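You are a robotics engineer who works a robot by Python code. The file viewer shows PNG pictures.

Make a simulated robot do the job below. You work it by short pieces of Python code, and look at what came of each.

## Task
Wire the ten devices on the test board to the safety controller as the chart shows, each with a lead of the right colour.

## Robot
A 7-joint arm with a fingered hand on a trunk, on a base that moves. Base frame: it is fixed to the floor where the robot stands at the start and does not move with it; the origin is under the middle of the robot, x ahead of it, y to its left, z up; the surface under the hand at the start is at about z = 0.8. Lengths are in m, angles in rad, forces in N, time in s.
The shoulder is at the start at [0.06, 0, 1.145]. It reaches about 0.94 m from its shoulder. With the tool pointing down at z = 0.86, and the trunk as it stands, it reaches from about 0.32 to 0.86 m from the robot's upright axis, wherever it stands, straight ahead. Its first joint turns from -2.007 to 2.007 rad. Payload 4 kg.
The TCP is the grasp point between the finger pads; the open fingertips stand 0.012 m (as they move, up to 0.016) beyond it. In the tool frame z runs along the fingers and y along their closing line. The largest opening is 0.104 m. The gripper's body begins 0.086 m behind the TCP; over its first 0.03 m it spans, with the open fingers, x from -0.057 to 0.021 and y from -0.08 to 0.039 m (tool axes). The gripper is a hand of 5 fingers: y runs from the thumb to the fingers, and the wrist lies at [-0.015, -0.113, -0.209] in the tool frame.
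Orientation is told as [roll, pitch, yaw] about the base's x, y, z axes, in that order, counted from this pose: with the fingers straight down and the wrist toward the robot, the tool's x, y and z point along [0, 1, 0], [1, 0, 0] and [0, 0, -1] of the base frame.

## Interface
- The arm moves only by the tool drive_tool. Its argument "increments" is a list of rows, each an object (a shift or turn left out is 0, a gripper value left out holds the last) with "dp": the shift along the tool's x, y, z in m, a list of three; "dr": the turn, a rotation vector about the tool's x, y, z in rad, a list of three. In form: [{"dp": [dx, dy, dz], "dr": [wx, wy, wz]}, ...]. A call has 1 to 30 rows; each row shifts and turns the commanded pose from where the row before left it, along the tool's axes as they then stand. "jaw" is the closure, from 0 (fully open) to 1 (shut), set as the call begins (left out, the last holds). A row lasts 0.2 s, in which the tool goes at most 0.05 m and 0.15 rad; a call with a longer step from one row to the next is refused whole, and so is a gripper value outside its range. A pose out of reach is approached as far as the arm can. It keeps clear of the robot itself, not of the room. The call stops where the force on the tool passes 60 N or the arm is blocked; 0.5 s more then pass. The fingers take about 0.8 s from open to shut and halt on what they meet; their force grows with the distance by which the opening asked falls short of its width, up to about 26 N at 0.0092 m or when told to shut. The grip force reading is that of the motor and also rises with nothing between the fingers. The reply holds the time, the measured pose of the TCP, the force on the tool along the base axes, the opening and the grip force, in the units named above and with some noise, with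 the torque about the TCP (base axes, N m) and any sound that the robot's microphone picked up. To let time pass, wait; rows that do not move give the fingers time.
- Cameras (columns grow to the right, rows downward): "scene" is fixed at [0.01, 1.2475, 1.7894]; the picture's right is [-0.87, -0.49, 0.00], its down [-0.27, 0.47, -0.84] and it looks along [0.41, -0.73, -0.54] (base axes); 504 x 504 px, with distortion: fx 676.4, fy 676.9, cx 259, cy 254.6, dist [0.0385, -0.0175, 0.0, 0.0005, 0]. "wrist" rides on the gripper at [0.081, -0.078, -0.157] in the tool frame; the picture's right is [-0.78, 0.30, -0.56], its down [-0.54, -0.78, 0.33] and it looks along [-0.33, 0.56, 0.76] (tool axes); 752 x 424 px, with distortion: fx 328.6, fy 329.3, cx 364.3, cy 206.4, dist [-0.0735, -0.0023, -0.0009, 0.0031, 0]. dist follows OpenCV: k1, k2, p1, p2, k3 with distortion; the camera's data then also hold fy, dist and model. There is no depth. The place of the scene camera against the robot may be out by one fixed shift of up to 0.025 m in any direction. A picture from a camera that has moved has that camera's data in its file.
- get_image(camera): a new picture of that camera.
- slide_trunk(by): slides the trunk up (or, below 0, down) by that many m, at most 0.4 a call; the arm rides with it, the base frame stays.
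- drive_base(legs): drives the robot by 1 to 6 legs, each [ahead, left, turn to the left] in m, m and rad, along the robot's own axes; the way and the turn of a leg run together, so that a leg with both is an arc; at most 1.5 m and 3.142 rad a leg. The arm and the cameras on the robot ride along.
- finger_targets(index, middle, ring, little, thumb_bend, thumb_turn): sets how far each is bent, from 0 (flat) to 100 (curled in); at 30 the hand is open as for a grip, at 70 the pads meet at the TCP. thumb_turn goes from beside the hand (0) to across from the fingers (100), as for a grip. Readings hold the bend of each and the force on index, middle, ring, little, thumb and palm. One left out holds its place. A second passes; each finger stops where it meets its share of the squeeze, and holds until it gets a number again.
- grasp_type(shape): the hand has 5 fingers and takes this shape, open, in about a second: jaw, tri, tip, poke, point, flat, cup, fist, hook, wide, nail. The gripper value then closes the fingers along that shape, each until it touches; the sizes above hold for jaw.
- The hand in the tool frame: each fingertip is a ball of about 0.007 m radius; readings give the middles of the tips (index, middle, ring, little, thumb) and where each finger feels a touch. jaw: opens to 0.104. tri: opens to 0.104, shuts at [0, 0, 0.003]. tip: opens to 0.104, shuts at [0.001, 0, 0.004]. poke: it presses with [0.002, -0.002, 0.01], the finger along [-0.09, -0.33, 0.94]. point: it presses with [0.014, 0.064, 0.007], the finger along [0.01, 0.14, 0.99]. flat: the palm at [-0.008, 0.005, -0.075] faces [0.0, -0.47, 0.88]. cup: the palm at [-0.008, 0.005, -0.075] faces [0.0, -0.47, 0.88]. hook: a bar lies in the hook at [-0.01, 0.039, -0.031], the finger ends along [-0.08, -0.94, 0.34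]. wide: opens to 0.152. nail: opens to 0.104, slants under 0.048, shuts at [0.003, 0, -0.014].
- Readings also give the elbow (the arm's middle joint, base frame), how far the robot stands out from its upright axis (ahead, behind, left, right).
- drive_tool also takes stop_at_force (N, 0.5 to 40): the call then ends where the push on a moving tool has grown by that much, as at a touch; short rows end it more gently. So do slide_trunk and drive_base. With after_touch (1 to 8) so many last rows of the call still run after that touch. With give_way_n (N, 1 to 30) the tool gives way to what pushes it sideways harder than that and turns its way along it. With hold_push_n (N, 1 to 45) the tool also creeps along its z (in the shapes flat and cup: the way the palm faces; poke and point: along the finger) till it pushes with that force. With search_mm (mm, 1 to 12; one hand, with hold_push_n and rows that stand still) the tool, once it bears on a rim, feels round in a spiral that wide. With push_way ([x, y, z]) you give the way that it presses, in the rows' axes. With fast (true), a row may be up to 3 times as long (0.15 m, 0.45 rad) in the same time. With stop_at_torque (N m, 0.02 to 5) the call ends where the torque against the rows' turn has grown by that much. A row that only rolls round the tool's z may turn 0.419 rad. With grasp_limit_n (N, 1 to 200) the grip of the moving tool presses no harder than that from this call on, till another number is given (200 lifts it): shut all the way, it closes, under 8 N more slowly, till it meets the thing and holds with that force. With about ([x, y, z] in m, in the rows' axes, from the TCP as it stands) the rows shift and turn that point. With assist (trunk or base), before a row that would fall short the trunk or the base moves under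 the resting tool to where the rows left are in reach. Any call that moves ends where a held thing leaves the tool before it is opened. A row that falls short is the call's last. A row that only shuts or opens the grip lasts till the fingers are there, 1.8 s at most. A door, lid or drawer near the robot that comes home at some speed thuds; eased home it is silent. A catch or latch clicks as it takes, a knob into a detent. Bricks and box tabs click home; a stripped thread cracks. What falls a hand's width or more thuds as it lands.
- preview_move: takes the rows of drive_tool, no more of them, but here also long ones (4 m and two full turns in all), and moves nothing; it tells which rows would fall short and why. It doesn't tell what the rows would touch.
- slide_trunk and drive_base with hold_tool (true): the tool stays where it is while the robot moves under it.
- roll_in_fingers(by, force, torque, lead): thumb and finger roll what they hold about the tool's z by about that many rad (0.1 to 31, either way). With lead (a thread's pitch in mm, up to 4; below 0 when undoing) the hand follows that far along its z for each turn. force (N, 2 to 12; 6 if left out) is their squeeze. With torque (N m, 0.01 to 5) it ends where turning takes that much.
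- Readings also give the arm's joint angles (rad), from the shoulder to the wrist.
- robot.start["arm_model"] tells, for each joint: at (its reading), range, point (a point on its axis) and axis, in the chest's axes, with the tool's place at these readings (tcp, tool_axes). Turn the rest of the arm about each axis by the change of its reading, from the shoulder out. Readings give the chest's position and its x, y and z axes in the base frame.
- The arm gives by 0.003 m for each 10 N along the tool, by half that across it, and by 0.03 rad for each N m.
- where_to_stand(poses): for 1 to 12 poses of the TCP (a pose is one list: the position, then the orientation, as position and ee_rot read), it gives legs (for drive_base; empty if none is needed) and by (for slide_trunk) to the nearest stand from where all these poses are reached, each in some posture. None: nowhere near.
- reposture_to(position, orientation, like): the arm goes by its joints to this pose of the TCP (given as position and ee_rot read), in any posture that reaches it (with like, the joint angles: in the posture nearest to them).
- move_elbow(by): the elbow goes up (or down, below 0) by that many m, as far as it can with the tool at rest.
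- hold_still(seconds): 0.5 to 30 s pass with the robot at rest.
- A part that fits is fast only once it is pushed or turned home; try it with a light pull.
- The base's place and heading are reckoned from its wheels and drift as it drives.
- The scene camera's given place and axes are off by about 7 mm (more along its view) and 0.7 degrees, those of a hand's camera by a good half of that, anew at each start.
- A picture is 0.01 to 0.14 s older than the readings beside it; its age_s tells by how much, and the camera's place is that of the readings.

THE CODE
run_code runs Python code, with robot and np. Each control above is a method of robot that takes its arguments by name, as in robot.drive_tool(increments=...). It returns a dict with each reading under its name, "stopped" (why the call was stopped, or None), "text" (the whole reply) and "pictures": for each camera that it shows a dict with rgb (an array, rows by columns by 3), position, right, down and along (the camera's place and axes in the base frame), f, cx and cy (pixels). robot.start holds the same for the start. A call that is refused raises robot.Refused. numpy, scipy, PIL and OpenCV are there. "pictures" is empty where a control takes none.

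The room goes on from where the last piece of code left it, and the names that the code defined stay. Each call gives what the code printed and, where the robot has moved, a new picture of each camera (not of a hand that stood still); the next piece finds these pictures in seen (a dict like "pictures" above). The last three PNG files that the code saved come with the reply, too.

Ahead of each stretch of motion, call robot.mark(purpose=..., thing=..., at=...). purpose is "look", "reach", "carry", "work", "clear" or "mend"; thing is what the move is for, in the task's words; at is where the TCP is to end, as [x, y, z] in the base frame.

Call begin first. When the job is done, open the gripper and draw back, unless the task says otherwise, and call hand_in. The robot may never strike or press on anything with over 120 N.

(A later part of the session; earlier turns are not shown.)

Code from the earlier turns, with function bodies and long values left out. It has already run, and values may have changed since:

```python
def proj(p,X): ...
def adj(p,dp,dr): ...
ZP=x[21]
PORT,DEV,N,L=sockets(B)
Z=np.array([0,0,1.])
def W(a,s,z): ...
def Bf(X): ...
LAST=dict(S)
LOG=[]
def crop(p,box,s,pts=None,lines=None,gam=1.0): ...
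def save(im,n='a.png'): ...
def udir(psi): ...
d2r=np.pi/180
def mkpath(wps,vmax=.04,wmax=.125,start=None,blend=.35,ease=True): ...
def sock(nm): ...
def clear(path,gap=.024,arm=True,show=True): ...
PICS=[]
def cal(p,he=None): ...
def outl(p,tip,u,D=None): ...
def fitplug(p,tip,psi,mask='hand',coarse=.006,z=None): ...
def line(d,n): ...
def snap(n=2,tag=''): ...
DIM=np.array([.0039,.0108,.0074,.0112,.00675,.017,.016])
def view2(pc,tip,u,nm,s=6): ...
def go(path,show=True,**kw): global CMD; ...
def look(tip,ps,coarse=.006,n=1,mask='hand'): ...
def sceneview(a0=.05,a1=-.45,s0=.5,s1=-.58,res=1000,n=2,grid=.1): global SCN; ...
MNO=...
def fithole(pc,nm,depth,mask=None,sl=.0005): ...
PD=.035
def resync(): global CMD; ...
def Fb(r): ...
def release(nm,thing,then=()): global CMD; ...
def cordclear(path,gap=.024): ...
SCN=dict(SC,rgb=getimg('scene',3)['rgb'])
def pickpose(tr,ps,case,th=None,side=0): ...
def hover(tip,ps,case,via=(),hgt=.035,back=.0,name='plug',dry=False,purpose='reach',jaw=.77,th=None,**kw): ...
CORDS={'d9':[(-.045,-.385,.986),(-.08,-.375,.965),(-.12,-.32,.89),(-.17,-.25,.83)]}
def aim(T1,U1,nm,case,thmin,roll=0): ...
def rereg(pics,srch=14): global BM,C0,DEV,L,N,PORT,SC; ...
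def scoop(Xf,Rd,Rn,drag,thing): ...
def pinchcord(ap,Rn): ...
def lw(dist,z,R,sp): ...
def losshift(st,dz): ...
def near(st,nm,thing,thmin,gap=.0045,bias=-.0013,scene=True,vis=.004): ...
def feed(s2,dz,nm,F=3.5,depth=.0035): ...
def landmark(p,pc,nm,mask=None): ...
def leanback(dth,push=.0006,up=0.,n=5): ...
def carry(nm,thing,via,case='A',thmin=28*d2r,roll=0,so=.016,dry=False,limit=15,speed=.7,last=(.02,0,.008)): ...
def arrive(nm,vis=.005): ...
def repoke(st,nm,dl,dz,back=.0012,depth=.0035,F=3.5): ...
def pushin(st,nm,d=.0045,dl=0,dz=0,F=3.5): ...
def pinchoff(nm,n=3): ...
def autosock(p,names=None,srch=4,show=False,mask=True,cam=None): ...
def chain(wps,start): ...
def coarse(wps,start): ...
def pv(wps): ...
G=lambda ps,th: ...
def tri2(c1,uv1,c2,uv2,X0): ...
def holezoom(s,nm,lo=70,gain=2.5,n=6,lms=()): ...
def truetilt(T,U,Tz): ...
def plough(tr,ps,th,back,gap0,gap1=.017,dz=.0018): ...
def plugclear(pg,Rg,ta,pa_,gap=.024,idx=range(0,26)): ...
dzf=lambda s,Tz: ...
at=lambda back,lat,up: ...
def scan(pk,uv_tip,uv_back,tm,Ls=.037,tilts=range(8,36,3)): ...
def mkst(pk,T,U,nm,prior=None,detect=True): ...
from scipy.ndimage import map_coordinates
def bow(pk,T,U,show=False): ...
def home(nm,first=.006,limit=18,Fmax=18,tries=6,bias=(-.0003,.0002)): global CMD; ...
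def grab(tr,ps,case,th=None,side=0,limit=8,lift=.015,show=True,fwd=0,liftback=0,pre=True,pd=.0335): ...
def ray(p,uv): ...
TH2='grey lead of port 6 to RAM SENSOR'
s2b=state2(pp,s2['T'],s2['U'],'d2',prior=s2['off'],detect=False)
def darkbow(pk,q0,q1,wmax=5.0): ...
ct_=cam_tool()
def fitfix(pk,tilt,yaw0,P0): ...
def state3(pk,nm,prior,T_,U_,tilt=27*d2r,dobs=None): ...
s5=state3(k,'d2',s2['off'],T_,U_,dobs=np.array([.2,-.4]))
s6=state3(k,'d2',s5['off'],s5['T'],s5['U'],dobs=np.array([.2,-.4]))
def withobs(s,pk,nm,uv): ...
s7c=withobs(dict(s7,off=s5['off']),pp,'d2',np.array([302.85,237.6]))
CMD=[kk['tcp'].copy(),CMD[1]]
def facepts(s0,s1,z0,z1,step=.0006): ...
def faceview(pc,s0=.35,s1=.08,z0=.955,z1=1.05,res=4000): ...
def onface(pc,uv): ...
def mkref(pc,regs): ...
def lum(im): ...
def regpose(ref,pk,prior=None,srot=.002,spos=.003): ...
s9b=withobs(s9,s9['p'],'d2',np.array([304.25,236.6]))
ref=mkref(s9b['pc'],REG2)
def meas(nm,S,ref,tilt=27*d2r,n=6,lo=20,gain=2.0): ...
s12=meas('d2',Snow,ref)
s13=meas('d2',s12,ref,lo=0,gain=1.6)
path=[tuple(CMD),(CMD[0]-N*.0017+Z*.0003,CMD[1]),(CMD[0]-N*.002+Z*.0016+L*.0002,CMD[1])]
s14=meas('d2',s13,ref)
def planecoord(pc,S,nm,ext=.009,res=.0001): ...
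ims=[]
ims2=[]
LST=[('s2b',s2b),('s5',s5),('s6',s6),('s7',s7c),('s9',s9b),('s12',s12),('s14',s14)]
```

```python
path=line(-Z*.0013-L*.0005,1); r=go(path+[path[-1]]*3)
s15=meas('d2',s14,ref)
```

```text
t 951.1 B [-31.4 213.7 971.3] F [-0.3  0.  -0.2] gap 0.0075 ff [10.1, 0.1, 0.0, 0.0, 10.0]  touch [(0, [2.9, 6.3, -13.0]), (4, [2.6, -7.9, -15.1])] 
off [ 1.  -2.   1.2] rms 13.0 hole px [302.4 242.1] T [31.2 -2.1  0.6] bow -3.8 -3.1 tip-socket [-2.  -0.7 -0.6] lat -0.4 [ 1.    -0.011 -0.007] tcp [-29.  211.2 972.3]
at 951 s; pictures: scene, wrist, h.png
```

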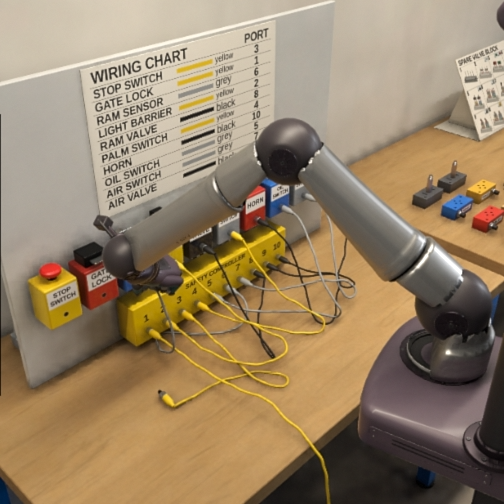

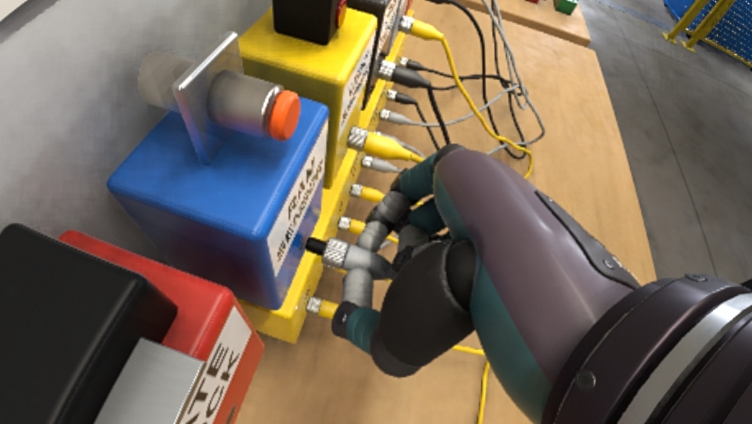

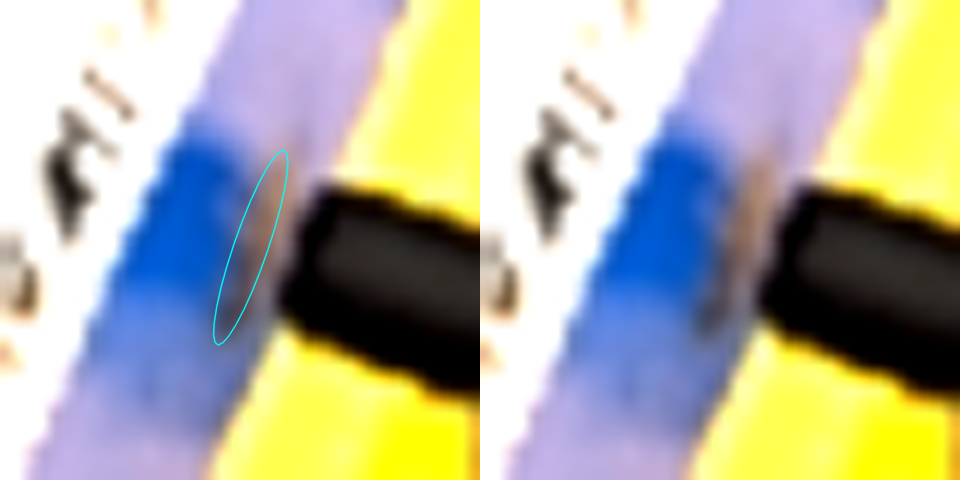

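```python
p0=CMD[0]-Z*.0004-L*.0004
path=[tuple(CMD)]+[(p0+N*.001*k_,CMD[1]) for k_ in range(1,7)]; r=go(path+[path[-1]]*2,stop_at_force=3.5)
s16=meas('d2',s15,ref,lo=0,gain=1.6); save(view2(s16['pc'],s16['tip'],s16['u'],'d2',6),'a.png')
```

```text
t 952.7 B [-28.4 211.7 969.9] F [-1.4 -0.9 -0.2] gap 0.0075 ff [10.4, 0.0, 0.0, 0.1, 10.0]  touch [(0, [3.4, 6.0, -13.5]), (4, [1.8, -8.0, -14.6])] STOP stopped in row 5: the force on the tool changed by as much as was aske
   off by [-4.4 -0.8 -2.7] mm 0.0 rad q [-0.22, 0.892, 0.105, 1.344, 2.178, -1.176, -0.323]
off [ 0.3 -0.8  0.1] rms 17.0 hole px [306.3 243.7] T [30.5 -2.6  0.1] bow -4.3 -2.3 tip-socket [-0.5 -0.6 -1. ] lat -0.1 [ 1.     0.006 -0.004] tcp [-27.3 211.8 971.3]
at 953 s; pictures: scene, wrist, h.png, a.png
```

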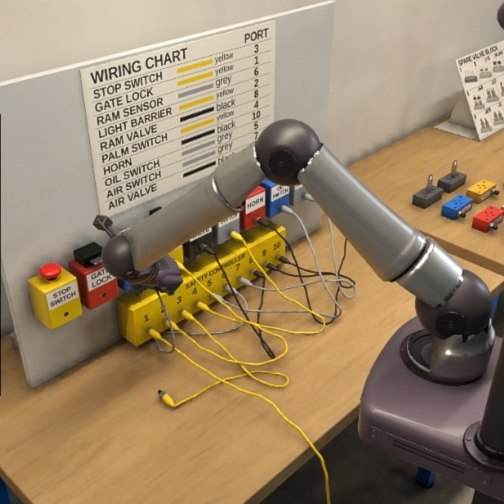

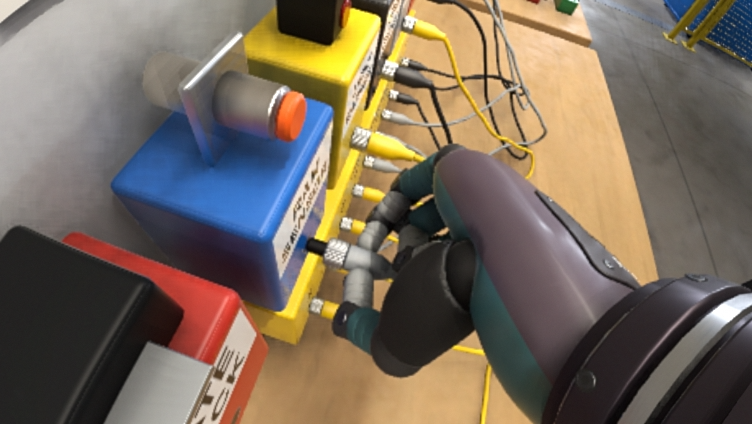

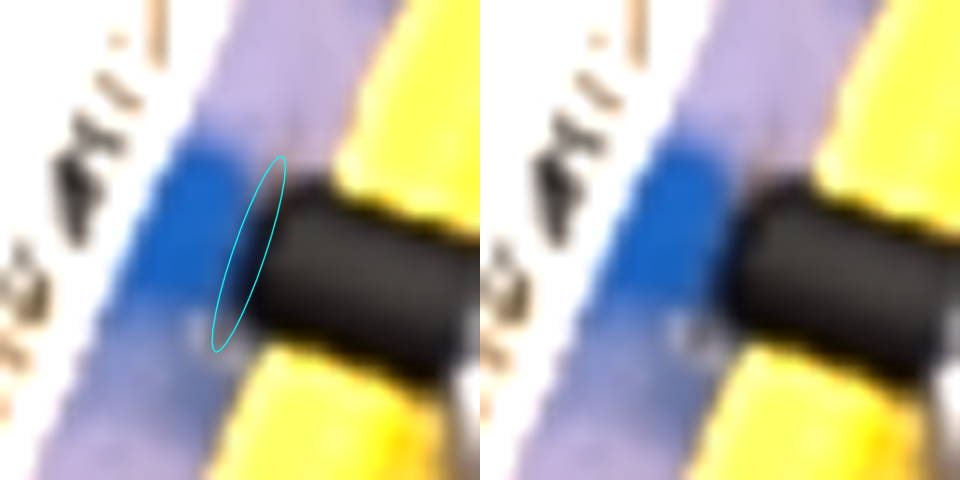

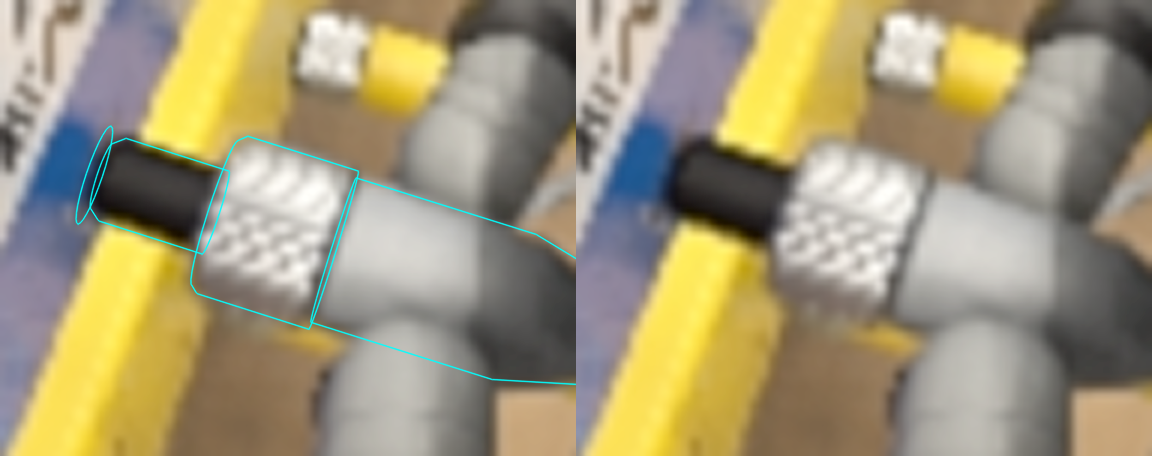

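```python
resync()
path=[tuple(CMD),(CMD[0]-N*.0016+Z*.0004,CMD[1]),(CMD[0]-N*.0018+Z*.0029+L*.0011,CMD[1])]; r=go(path+[path[-1]]*3)
s17=meas('d2',s16,ref)
```

```text
t 953.8 B [-30.1 213.7 972.4] F [-0.   0.2 -0.1] gap 0.0075 ff [10.2, 0.1, 0.0, 0.0, 10.2]  touch [(0, [3.5, 6.0, -12.8]), (4, [2.0, -8.1, -15.3])] 
off [ 0.6 -0.9  1.2] rms 16.2 hole px [303.8 243.5] T [31.  -3.   0.5] bow -6.0 -2.3 tip-socket [-1.6  0.5  1.3] lat -0.0 [ 1.     0.017 -0.006] tcp [-28.9 211.9 973.9]
at 954 s; pictures: scene, wrist, h.png
```

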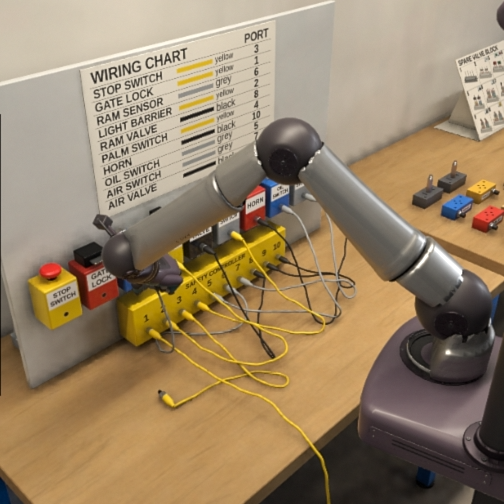

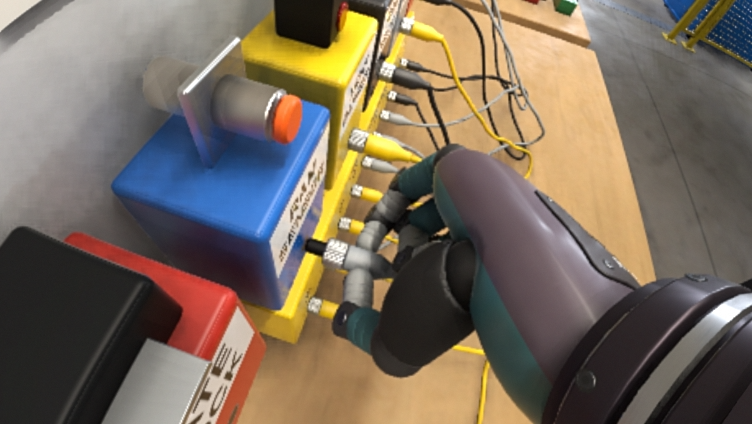

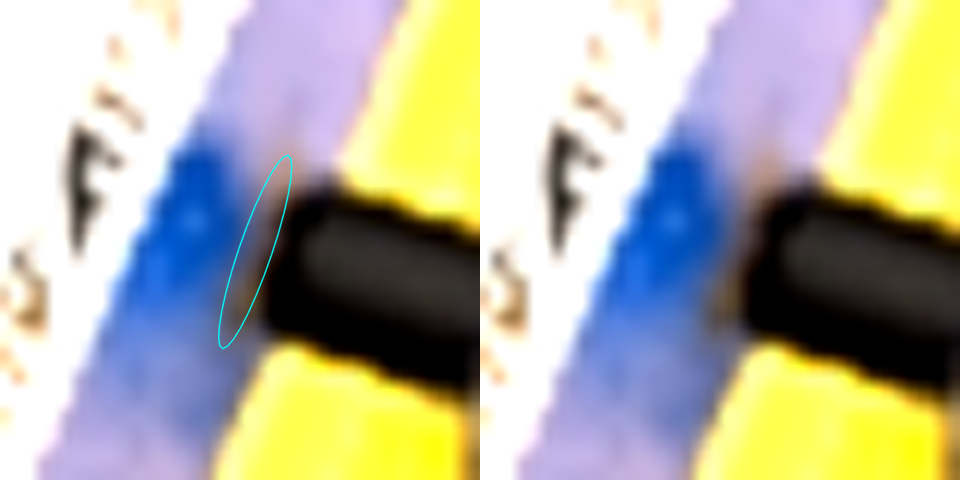

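```python
def bow2(pk,T_,U_,wmax=5.2):
    X=T_-U_*.0222; q0=proj(ct_,X)[0]; q1=proj(ct_,X-U_*.005)[0]; e=q1-q0; pxmm=np.linalg.norm(e)/5; e/=np.linalg.norm(e); n=np.array([-e[1],e[0]]); pxmm*=1.04
    ch=pk['rgb'].astype(float).mean(2); ws=np.arange(-wmax,wmax+.01,.2)*pxmm; xs=np.arange(-2.5,5.01,.05); o1=[];o2=[]
    for w in ws:
        P=q0+n*w+e*xs[:,None]; pr=map_coordinates(ch,[P[:,1],P[:,0]],order=3); i=pr[:100].argmin(); o1.append(xs[i]); g=np.gradient(pr)[i:i+50]; g=np.clip(g,0,None)**2; o2.append((xs[i:i+50]*g).sum()/g.sum())
    res=[]; w=ws/pxmm; A=np.c_[np.ones_like(w),w,np.sqrt(6.8**2-w**2)]
    for o in(o1,o2):
        o=np.array(o)/pxmm; co=np.linalg.lstsq(A,o,rcond=None)[0]; res.append(round(np.arcsin(co[2])/d2r,1))
    v=ct_['position']-X; v/=np.linalg.norm(v); m=np.arcsin(v@U_)/d2r
    return round(res[0]-m,1),round(res[1]-m,1)
pl=[p_ for p_ in PICS if p_['id']>=286]
S=s2b; ims=[]
for pk in pl:
    if pk['id'] in(296,297,298): continue
    y0=6*d2r if pk['id'] in (299,300,301) else (1*d2r if pk['id'] in (302,303,304,305) else -2.5*d2r)
    Tn,Un,rms=fitfix(pk,27*d2r,y0,np.array([.0005,-.0014,-.0152]))
    print(pk['id'],pk['tag'],(Tn*1000).round(1),'yaw',round(Un[1]/d2r,1),'pin y',round((Tn-Un*.031)[1]*1000,1),bow2(pk,Tn,Un))
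save(np.concatenate([crop(s2b['p'],(295,225,375,285),7,gam=.8),crop(s17['p'],(295,225,375,285),7,gam=.8)],1),'g.png')
```

```text
286 touch [31.8 -0.7  0.4] yaw 0.3 pin y -0.8 (np.float64(41.1), np.float64(29.8))
code330:5: RuntimeWarning: invalid value encountered in scalar divide
  P=q0+n*w+e*xs[:,None]; pr=map_coordinates(ch,[P[:,1],P[:,0]],order=3); i=pr[:100].argmin(); o1.append(xs[i]); g=np.gradient(pr)[i:i+50]; g=np.clip(g,0,None)**2; o2.append((xs[i:i+50]*g).sum()/g.sum())
287 lift [31.6 -3.4  0.6] yaw -3.4 pin y -1.6 (np.float64(0.6), np.float64(nan))
288 pre [31.7 -2.9  0.6] yaw -3.0 pin y -1.3 (np.float64(1.2), np.float64(2.4))
289 hole [31.7 -2.9  0.6] yaw -3.0 pin y -1.3 (np.float64(1.1), np.float64(2.2))
290 near [31.7 -2.7  0.6] yaw -2.3 pin y -1.4 (np.float64(1.1), np.float64(2.4))
291 hole [31.8 -2.7  0.7] yaw -2.3 pin y -1.4 (np.float64(1.0), np.float64(2.1))
292 push [31.1 -3.4  0.2] yaw -3.9 pin y -1.2 (np.float64(-3.8), np.float64(-1.2))
293 hole [31.1 -3.4  0.2] yaw -3.9 pin y -1.2 (np.float64(-3.8), np.float64(-1.1))
294 push [31.1 -3.8  0.3] yaw -4.2 pin y -1.5 (np.float64(-5.0), np.float64(-6.2))
295 pos [31.1 -3.9  0.3] yaw -4.3 pin y -1.5 (np.float64(-4.6), np.float64(-5.9))
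299 re [32.2  2.1  1.2] yaw 6.5 pin y -1.4 (np.float64(-0.4), np.float64(1.1))
300 hole [32.   2.1  1.1] yaw 6.5 pin y -1.4 (np.float64(-0.5), np.float64(0.9))
301 re [32.2  2.1  1.2] yaw 6.5 pin y -1.4 (np.float64(-0.4), np.float64(0.9))
302 near [31.9 -0.5  0.8] yaw 1.3 pin y -1.2 (np.float64(1.5), np.float64(1.7))
303 hole [31.9 -0.5  0.7] yaw 1.3 pin y -1.2 (np.float64(1.7), np.float64(1.7))
304 near [31.6  0.1  0.6] yaw 2.4 pin y -1.2 (np.float64(2.1), np.float64(2.2))
305 hole [31.6  0.   0.6] yaw 2.4 pin y -1.3 (np.float64(2.0), np.float64(1.9))
306 push [30.3 -2.8 -0.2] yaw -2.6 pin y -1.4 (np.float64(-2.2), np.float64(-1.8))
307 rim [30.2 -2.9 -0.2] yaw -2.6 pin y -1.4 (np.float64(-2.3), np.float64(-1.7))
308 near [30.5 -3.1 -0.1] yaw -3.3 pin y -1.3 (np.float64(-2.4), np.float64(-2.3))
309 hole [30.7 -3.   0. ] yaw -3.1 pin y -1.3 (np.float64(-2.3), np.float64(-2.0))
310 near [30.7 -2.9  0.1] yaw -2.5 pin y -1.5 (np.float64(-0.6), np.float64(0.0))
311 hole [30.7 -2.9  0.1] yaw -2.5 pin y -1.5 (np.float64(-0.5), np.float64(0.0))
312 near [30.7 -2.9  0.1] yaw -2.8 pin y -1.4 (np.float64(-0.9), np.float64(-0.5))
313 hole [30.8 -2.9  0.2] yaw -2.7 pin y -1.5 (np.float64(-0.6), np.float64(-0.2))
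314 push [30.3 -3.2 -0.2] yaw -3.4 pin y -1.3 (np.float64(0.7), np.float64(0.9))
315 hole [30.3 -3.2 -0.2] yaw -3.5 pin y -1.3 (np.float64(0.9), np.float64(0.9))
316 push [30.5 -1.3  0.1] yaw 0.2 pin y -1.4 (np.float64(0.4), np.float64(0.5))
317 hole [30.5 -1.2  0.1] yaw 0.4 pin y -1.4 (np.float64(0.3), np.float64(0.6))
318 near [31.3 -2.1  0.6] yaw -0.9 pin y -1.6 (np.float64(-0.2), np.float64(-0.2))
319 near [30.5 -2.6  0.1] yaw -2.0 pin y -1.5 (np.float64(-2.3), np.float64(-0.1))
320 near [31.  -2.2  0.4] yaw -1.1 pin y -1.5 (np.float64(-0.7), np.float64(-0.6))
321 near [31.2 -2.1  0.5] yaw -1.0 pin y -1.6 (np.float64(-0.8), np.float64(-0.4))
322 near [30.5 -2.6  0. ] yaw -2.0 pin y -1.5 (np.float64(-2.2), np.float64(-0.6))
323 near [31.1 -3.   0.3] yaw -2.8 pin y -1.5 (np.float64(-4.0), np.float64(-1.4))
at 954 s; pictures: g.png
```

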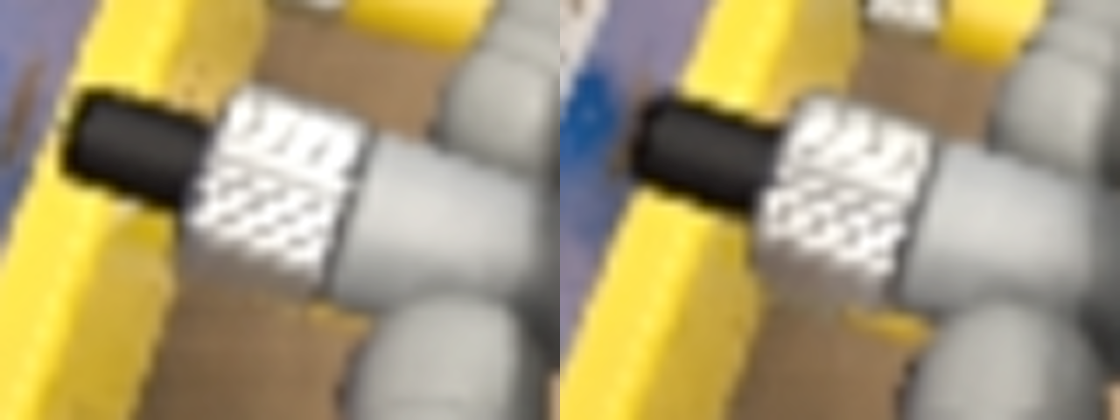

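```python
p0=CMD[0]+Z*.0005-L*.0005
path=[tuple(CMD),(p0,CMD[1])]+[(p0+N*.001*k_,CMD[1]) for k_ in range(1,7)]; r=go(path+[path[-1]]*2,stop_at_force=3.5)
s18=meas('d2',s17,ref,lo=0,gain=1.6); save(view2(s18['pc'],s18['tip'],s18['u'],'d2',6),'a.png')
```

```text
t 956.1 B [-24.5 213.4 975.4] F [-3.3  0.2  0.2] gap 0.0076 ff [10.6, 0.0, 0.0, 0.0, 10.2]  touch [(0, [4.3, 5.5, -12.0]), (4, [1.9, -7.9, -15.1])] STOP stopped in row 9: the force on the tool changed by as much as was aske
off [-0.2 -1.   0.7] rms 20.5 hole px [312.3 247.1] T [30.  -3.9 -0.3] bow -2.3 -0.9 tip-socket [2.1 1.5 2.6] lat 0.4 [ 0.998  0.057 -0.004] tcp [-24.  212.  974.9]
at 956 s; pictures: scene, wrist, h.png, a.png
```

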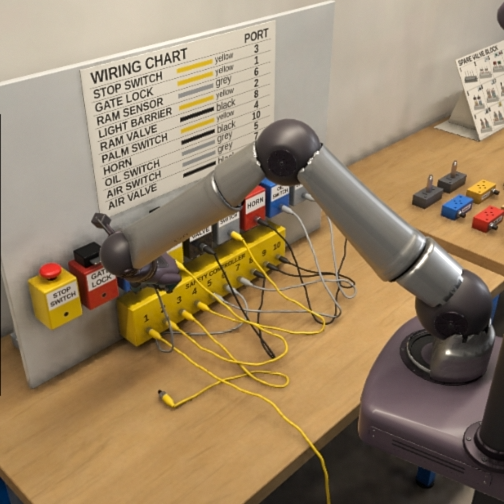

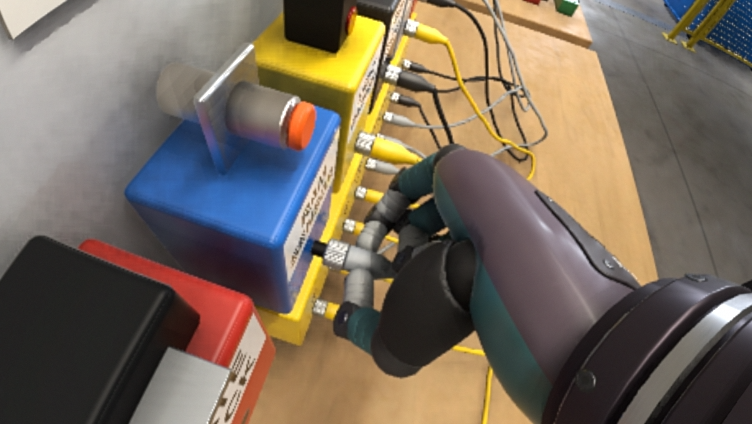

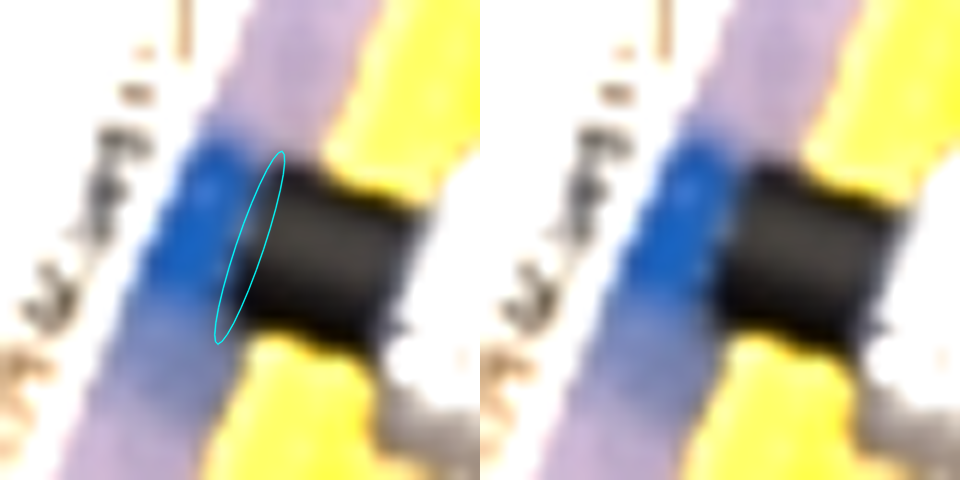

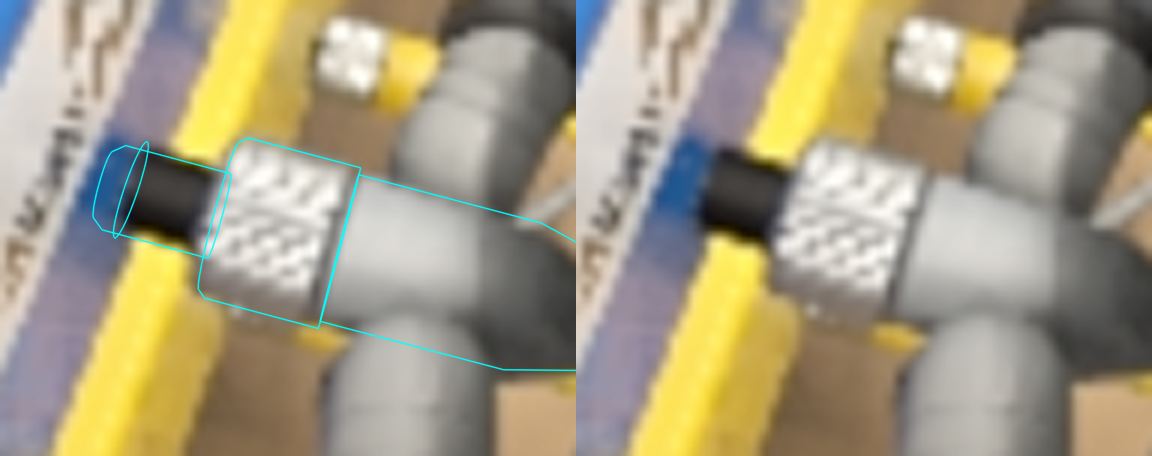

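```python
for l_ in LOG:
    b=Bf(np.array(l_['position']))
    if b[2]>.96 and b[2]<.985 and b[0]>-.035 and l_['t']<900 and ('snap' in l_['text'] or l_.get('stopped')):
        t=l_.get('touch'); 
        print(l_['t'],(b*1000).round(1),np.round(l_['ee_rot'],2),Fb(l_).round(1),t[0],t[4],'SNAP' if 'snap' in l_['text'] else '')
k,e=pinchoff('d2',6); print(LAST['ee_rot'])
```

```text
111.4 [ -22.  -389.9  970.5] [ 0.38 -0.   -1.8 ] [-6.1 -0.6  0.4] [0.0071, 0.0059, -0.0107] [0.0021, -0.0085, -0.0141] 
126.5 [ -10.5 -388.1  971.7] [ 0.41 -0.01 -1.82] [-14.1   0.8  -0.5] [0.004, 0.0066, -0.0143] [0.0041, -0.0076, -0.0161] SNAP
225.0 [ -17.2 -130.6  973.6] [ 0.5   0.   -1.88] [-10.9   0.7   0.4] [0.0036, 0.0062, -0.0143] [0.0018, -0.0079, -0.016] SNAP
485.5 [ -31.9 -304.   970.8] [ 0.23 -0.01 -1.87] [-2.2 -1.1 -0.5] [0.0037, 0.0061, -0.0125] [0.0028, -0.0083, -0.0147] 
491.8 [ -15.8 -303.3  974.8] [ 0.47 -0.01 -1.87] [-13.7   1.3  -0.9] [0.0032, 0.0064, -0.0114] [0.0025, -0.0073, -0.0123] SNAP
615.8 [ -21.6 -216.3  972. ] [ 0.43  0.   -1.8 ] [-10.7  -0.6   0.4] [0.0036, 0.0063, -0.0147] [0.002, -0.0088, -0.0156] SNAP
730.1 [-20.3 -46.4 972.1] [ 0.46 -0.   -1.9 ] [-9.5  2.6 -0.4] [0.0027, 0.0056, -0.0136] [0.0036, -0.0092, -0.0142] SNAP
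753.1 [-14.9  41.1 971.3] [ 0.48  0.   -1.87] [-12.   -1.5   0.5] [0.0034, 0.0072, -0.0143] [0.0011, -0.0072, -0.0149] SNAP
853.9 [-18.4 126.2 973.4] [ 0.46 -0.   -1.86] [-16.7   1.6   0.7] [0.0032, 0.0056, -0.0115] [0.0025, -0.009, -0.0133] SNAP
pinch-socket [-27.5   1.7   1.7] CMD-pose [-0.8  0.4  1.2]
[0.47, -0.001, -1.858]
at 956 s; pictures: none, as the robot has not moved
```

```python
resync()
ok=home('d2',first=.008,limit=15,bias=(.0005,.0004)); print(ok)
k=snap(4,'home'); c0=adj(cal(k),*s18['off']); t3,u3,v=fithole(c0,'d2',.0105); save(view2(c0,t3,u3,'d2',6),'a.png')
```

```text
pinch-socket [-27.6   1.1   1.8]
  push t 957.8 pinch [-24.6  -2.3  -0.2] F [-10.9  -3.1   0. ] ff [16.7, 0.1] 14.8 x 0.0063 0.0012 cam -1.8  
  push t 959.0 pinch [-19.5   0.6   2.2] F [-10.9  -3.1  -1. ] ff [18.3, 0.0] 15.1 x 0.0063 0.0022 cam 2.3  SNAP
True
depth 9.4  side -1.0  yaw -0.5 pitch -6.5 rms 9.7
at 959 s; pictures: scene, wrist, a.png
```

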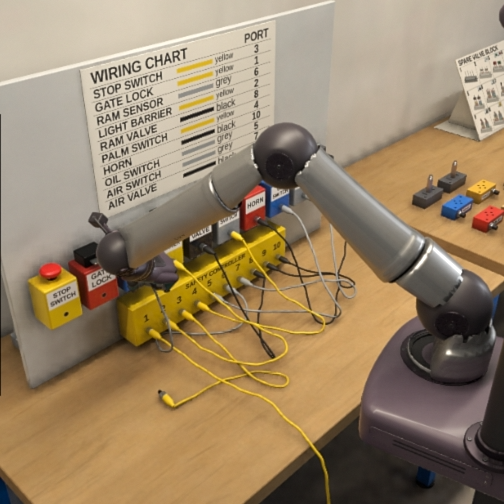

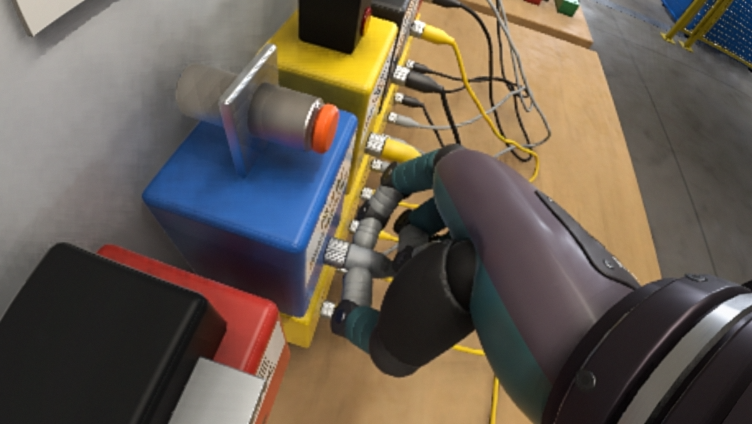

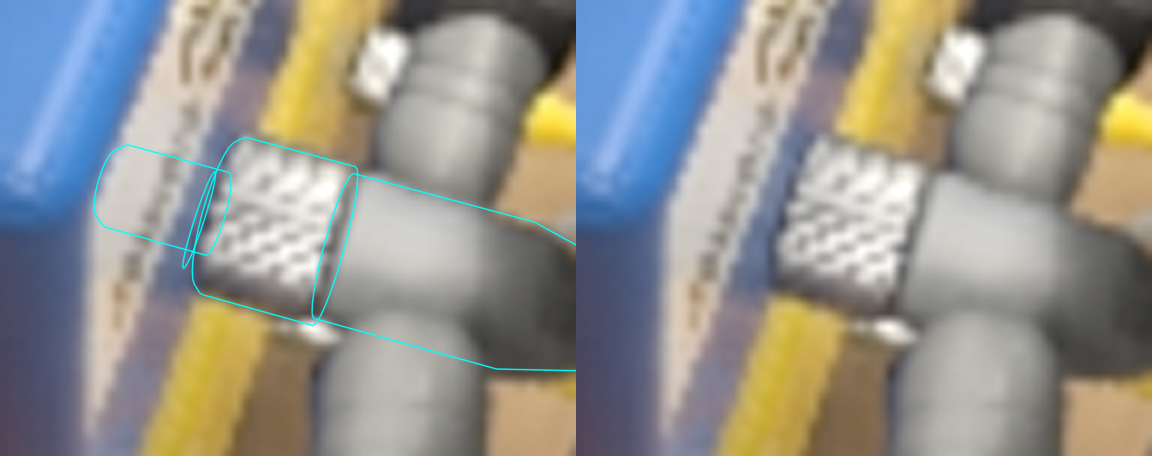

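```python
im=sceneview(n=4); tipg,psg,rms=fitplug(SCN,W(-.13,.283,ZP),-5*d2r,mask=None,coarse=.006); print(Bf(tipg),psg/d2r,rms)
save(crop(SCN,(140,370,220,430),8,None,outl(SCN,tipg,udir(psg))),'g.png'); save(im,'t.png')
CORDS['d2']=[(-.045,.214,.986),(-.075,.215,.95),(-.085,.215,.86),(-.075,.2,.815)]
pg,Rg=pickpose(tipg,psg,'A',26*d2r); print(Bf(pg))
c_=CMD[0]; path=mkpath([(c_+Z*.022-N*.008,CMD[1],.4),(W(-.085,.225,1.012),CMD[1],.6),(W(-.16,.28,.94),Rg,.8),(pg+Z*.035,Rg,.8)],start=(c_+Z*.002,CMD[1])); clear(path); cordclear(path)
```

```text
[-0.132   0.2851  0.8076] -4.6843697167759535 6.857876914405465
[-0.1635  0.2867  0.7936]
rows 14 near(d,row,sphere/52): {'dev': (0.009, 0, 0)} ik 0.0 q [-0.36  1.12  0.27  1.48  2.07 -1.21  0.19]
   cords {'d2': (0.003, 0, 20)}
at 959 s; pictures: g.png, t.png
```

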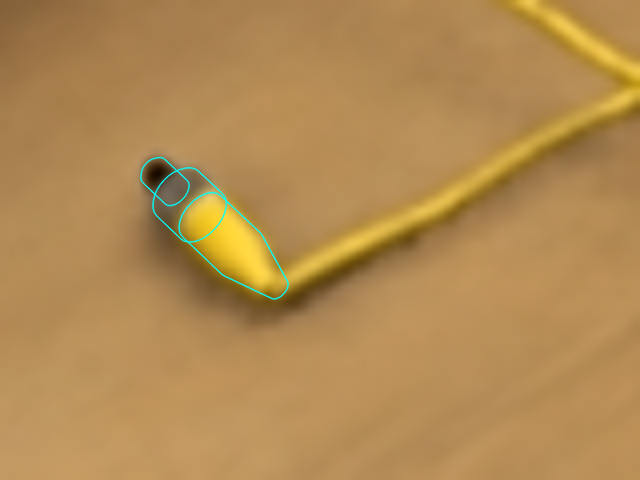

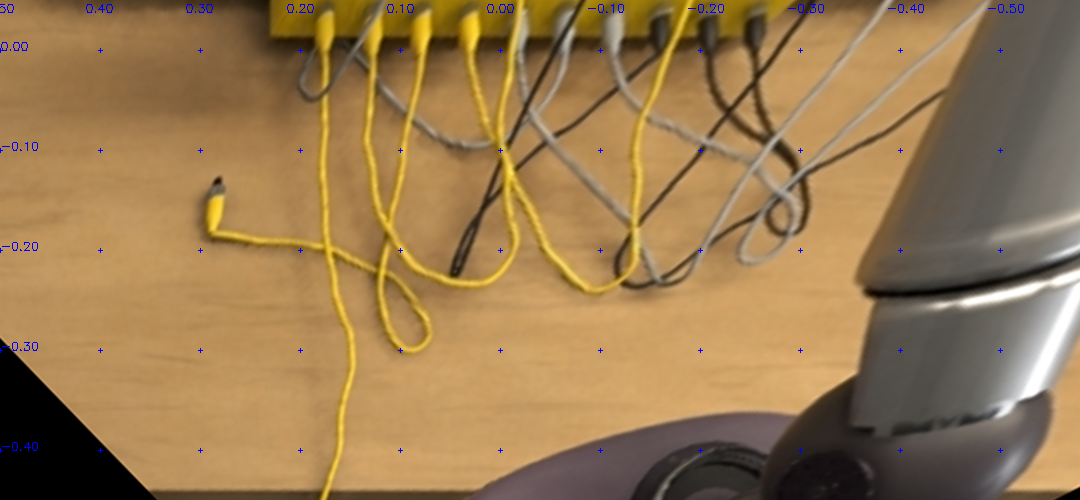

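```python
r=release('d2',TH2,then=[(W(-.08,.226,1.012),CMD[1],.6)])
kr=snap(2,'rel'); save(crop(kr,(200,150,400,330),4),'a.png')
hover(tipg,psg,'A',via=[(W(-.155,.28,.95),Rg,.8)],th=26*d2r,jaw=.77,name='free plug of the yellow lead from port 3',hgt=.03)
p,pc,tip,ps,tr=look(tipg,psg,coarse=.003,mask=MNO)
save(crop(pc,(265,180,425,330),5,None,outl(pc,tip,udir(ps)),.7),'g.png')
```

```text
unloaded F [0.3 0.9 2.3]
t 962.7 B [ -79.2  225.2 1010. ] F [-1.  -0.8 -0.1] gap 0.0265 ff [0.1, 0.0, 0.0, 0.1, 0.0]  
rows 10 near(d,row,sphere/52): {'table': (0.029, 10, 7)} ik 0.0 q [-0.38  1.13  0.26  1.48  2.08 -1.2   0.19]
   cords {}
t 965.2 B [-163.8  286.5  825.2] F [ 0.4  0.1 -0.5] gap 0.0238 ff [0.0, 0.1, 0.1, 0.1, 0.0]  
plug [-0.1326  0.2868  0.8076] -6.4 11.7
at 965 s; pictures: scene, wrist, a.png, g.png
```

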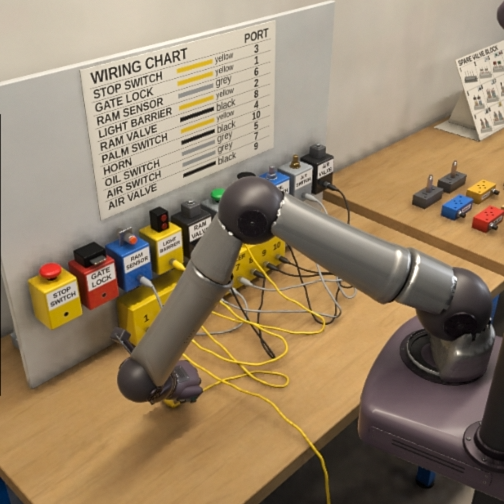

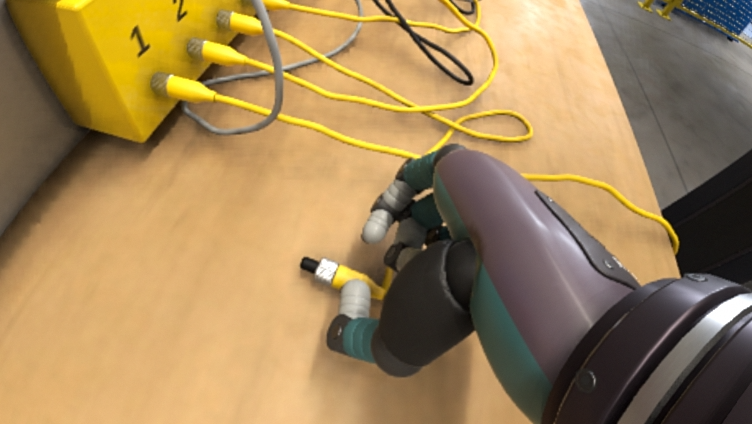

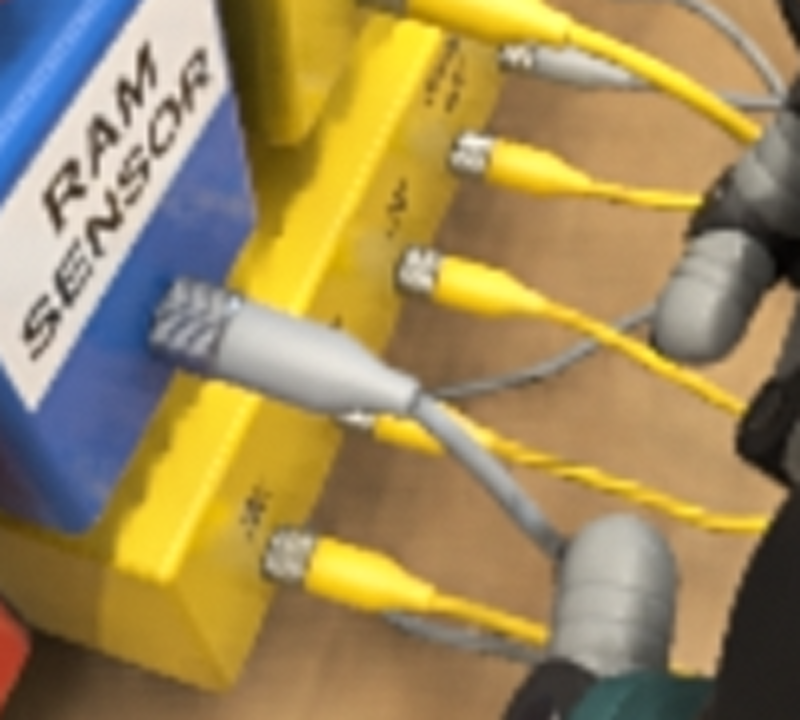

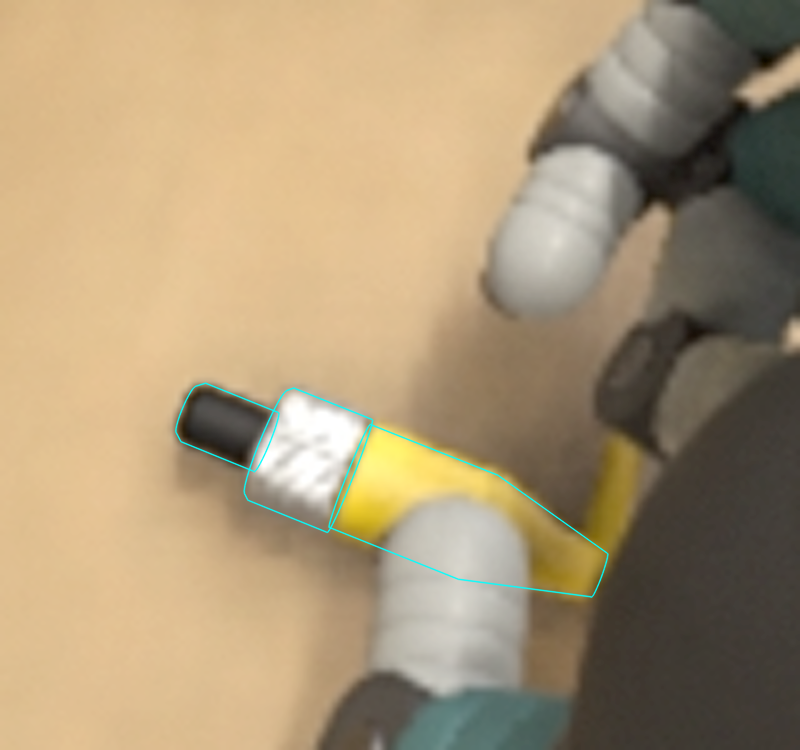

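```python
print(Bf(tr))
T1,U1=grab(tr,ps,'A',th=26*d2r); print(T1,U1)
if T1 is not None:
    kl=PICS[-1]; Tn,Un,rms=fitfix(kl,27*d2r,np.arcsin(U1[1]),T1-U1*PD); print(Tn,Un,bow(kl,Tn,Un),bow2(kl,Tn,Un))
    via0=[(-.16,.30,.87,.2),(-.14,.35,.96,.7),(-.11,.385,1.015,1.)]
    TH0='yellow lead of port 3 to STOP SWITCH'
    path=carry('d0',TH0,via0,thmin=26*d2r,roll=0,last=(.02,0,.01),dry=True)
```

```text
[-0.1326  0.2868  0.8076]
t 967.7 B [-162.6  288.2  793.8] F [-0.8  1.1  2.6] gap 0.0239 ff [0.0, 0.5, 0.1, 0.0, 2.6]  touch [(1, [-11.8, -0.3, -24.2]), (4, [-2.6, -22.6, -6.6])] 
   before [-0.1  0.3  5.5] ball heights [808.3 808.3] err [-0.1 -0.6  0.3]
t 968.8 B [-162.9  289.1  793.9] F [-0.3 -0.3  3. ] gap 0.0102 ff [6.6, 0.1, 0.0, 0.0, 6.4]  touch [(0, [1.9, 7.2, -13.1]), (4, [2.2, -10.2, -13.9])] 
      tips [  4.1  11.1 -14.3   2.5 -13.9 -14.4]
t 969.9 B [-162.9  288.   807.3] F [-0.1  0.4  0.6] gap 0.0079 ff [6.1, 0.0, 0.1, 0.0, 6.1]  touch [(0, [4.6, 5.7, -13.6]), (4, [2.6, -7.8, -15.3])] 
      tips [  4.2  10.5 -12.5   2.5 -13.9 -14.4]
in hand: pin [  0.1  -1.2 -15.4] yaw -3.8 tilt 24.2 rms 11.2
   fit [31.9 -3.6 -1.1] grip 31.9 expected Tz 0.5
[ 0.0314 -0.0028  0.0005] [ 0.8888 -0.0431  0.4562]
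[ 0.0312 -0.0029  0.0002] [ 0.89   -0.0477  0.4535] (np.float64(-4.3), np.float64(-2.3), 0.079) (np.float64(1.4), np.float64(2.8))
rows 17 near(d,row,sphere/52): {'dev': (0.014, 17, 0), 'table': (0.012, 0, 7)} ik 0.0 q [-0.39  1.25  0.36  0.67  2.06 -1.6  -0.39]
   cords {}
preview: every row is in reach
fingertips at the last pose, as now bent (base frame): [[0.778, 0.541, 0.986], [0.752, 0.564, 1.02], [0.736, 0.572, 1.019], [0.723, 0.576, 1.018], [0.784, 0.566, 0.988]]
at 970 s; pictures: scene, wrist, g.png
```

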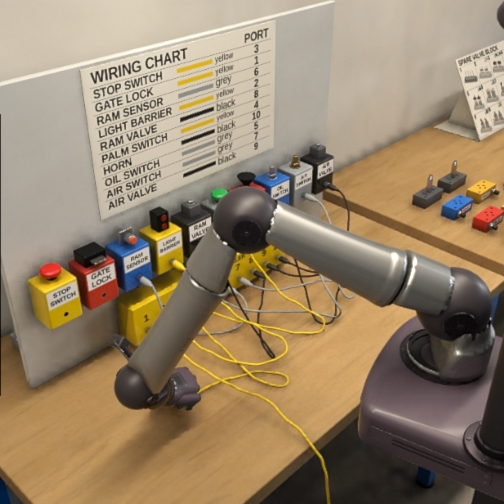

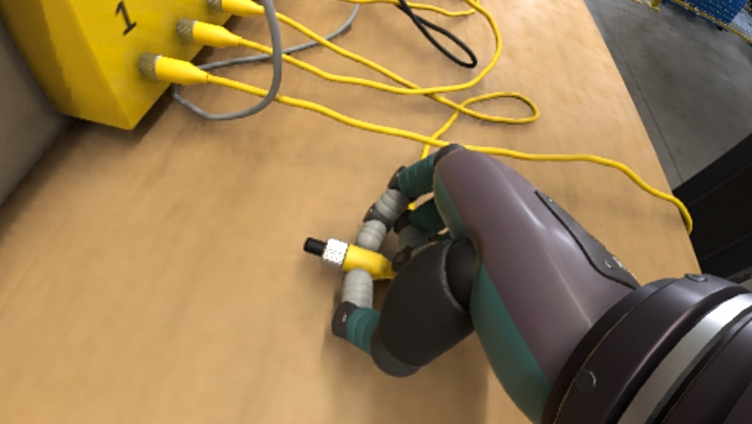

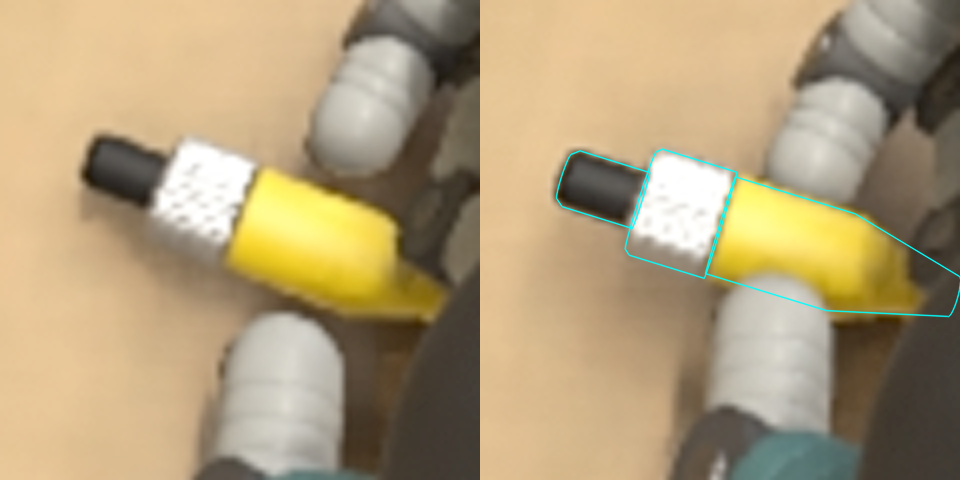

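```python
pi_,Ri=aim(T1,U1,'d0','A',26*d2r,0); pv([(pi_-N*.02,Ri),(pi_+N*.022,Ri)])
r=carry('d0',TH0,via0,thmin=26*d2r,roll=0,last=(.02,0,.01),limit=13)
st,s1=arrive('d0')
pp,q=holezoom(st,'d0',lo=70,gain=2.0)
kl=st['p']; Tn,Un,rms=fitfix(kl,27*d2r,np.arcsin(U1[1]),T1-U1*PD); print(Tn,Un,bow(kl,Tn,Un),bow2(kl,Tn,Un))
```

```text
preview: every row is in reach
fingertips at the last pose, as now bent (base frame): [[0.815, 0.532, 0.986], [0.788, 0.555, 1.02], [0.772, 0.563, 1.019], [0.76, 0.566, 1.018], [0.82, 0.556, 0.988]]
rows 17 near(d,row,sphere/52): {'dev': (0.014, 17, 0), 'table': (0.012, 0, 7)} ik 0.0 q [-0.39  1.25  0.36  0.67  2.06 -1.6  -0.39]
   cords {}
t 973.7 B [-44.5 384.4 973. ] F [ 0.2 -0.9 -0.2] gap 0.0079 ff [5.9, 0.1, 0.0, 0.0, 5.9]  touch [(0, [4.1, 5.5, -13.2]), (4, [3.1, -8.5, -15.2])] 
      tips [  4.2  10.5 -12.5   2.5 -14.6 -15.1]
    d1 channel fit [327.79 130.91] 0.92 0.75
in hand: pin [  0.3  -1.3 -15.4] yaw -4.1 tilt 24.7 rms 14.4 | tip-socket [-15.7   0.7   2.8] dir [0.999 0.024 0.04 ] ['d0'] cam off [ 0.5 -1.1  0.6]
scene: shift 4.7 tip-socket [-16.5   2.9   7.5] rms [9.  8.  7.4]
q [278.5396 236.5488]
[ 0.0313 -0.0032  0.0003] [ 0.8896 -0.057   0.4533] (np.float64(-2.6), np.float64(-2.1), 0.056) (np.float64(0.2), np.float64(1.6))
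at 974 s; pictures: scene, wrist, a.png, h.png
```

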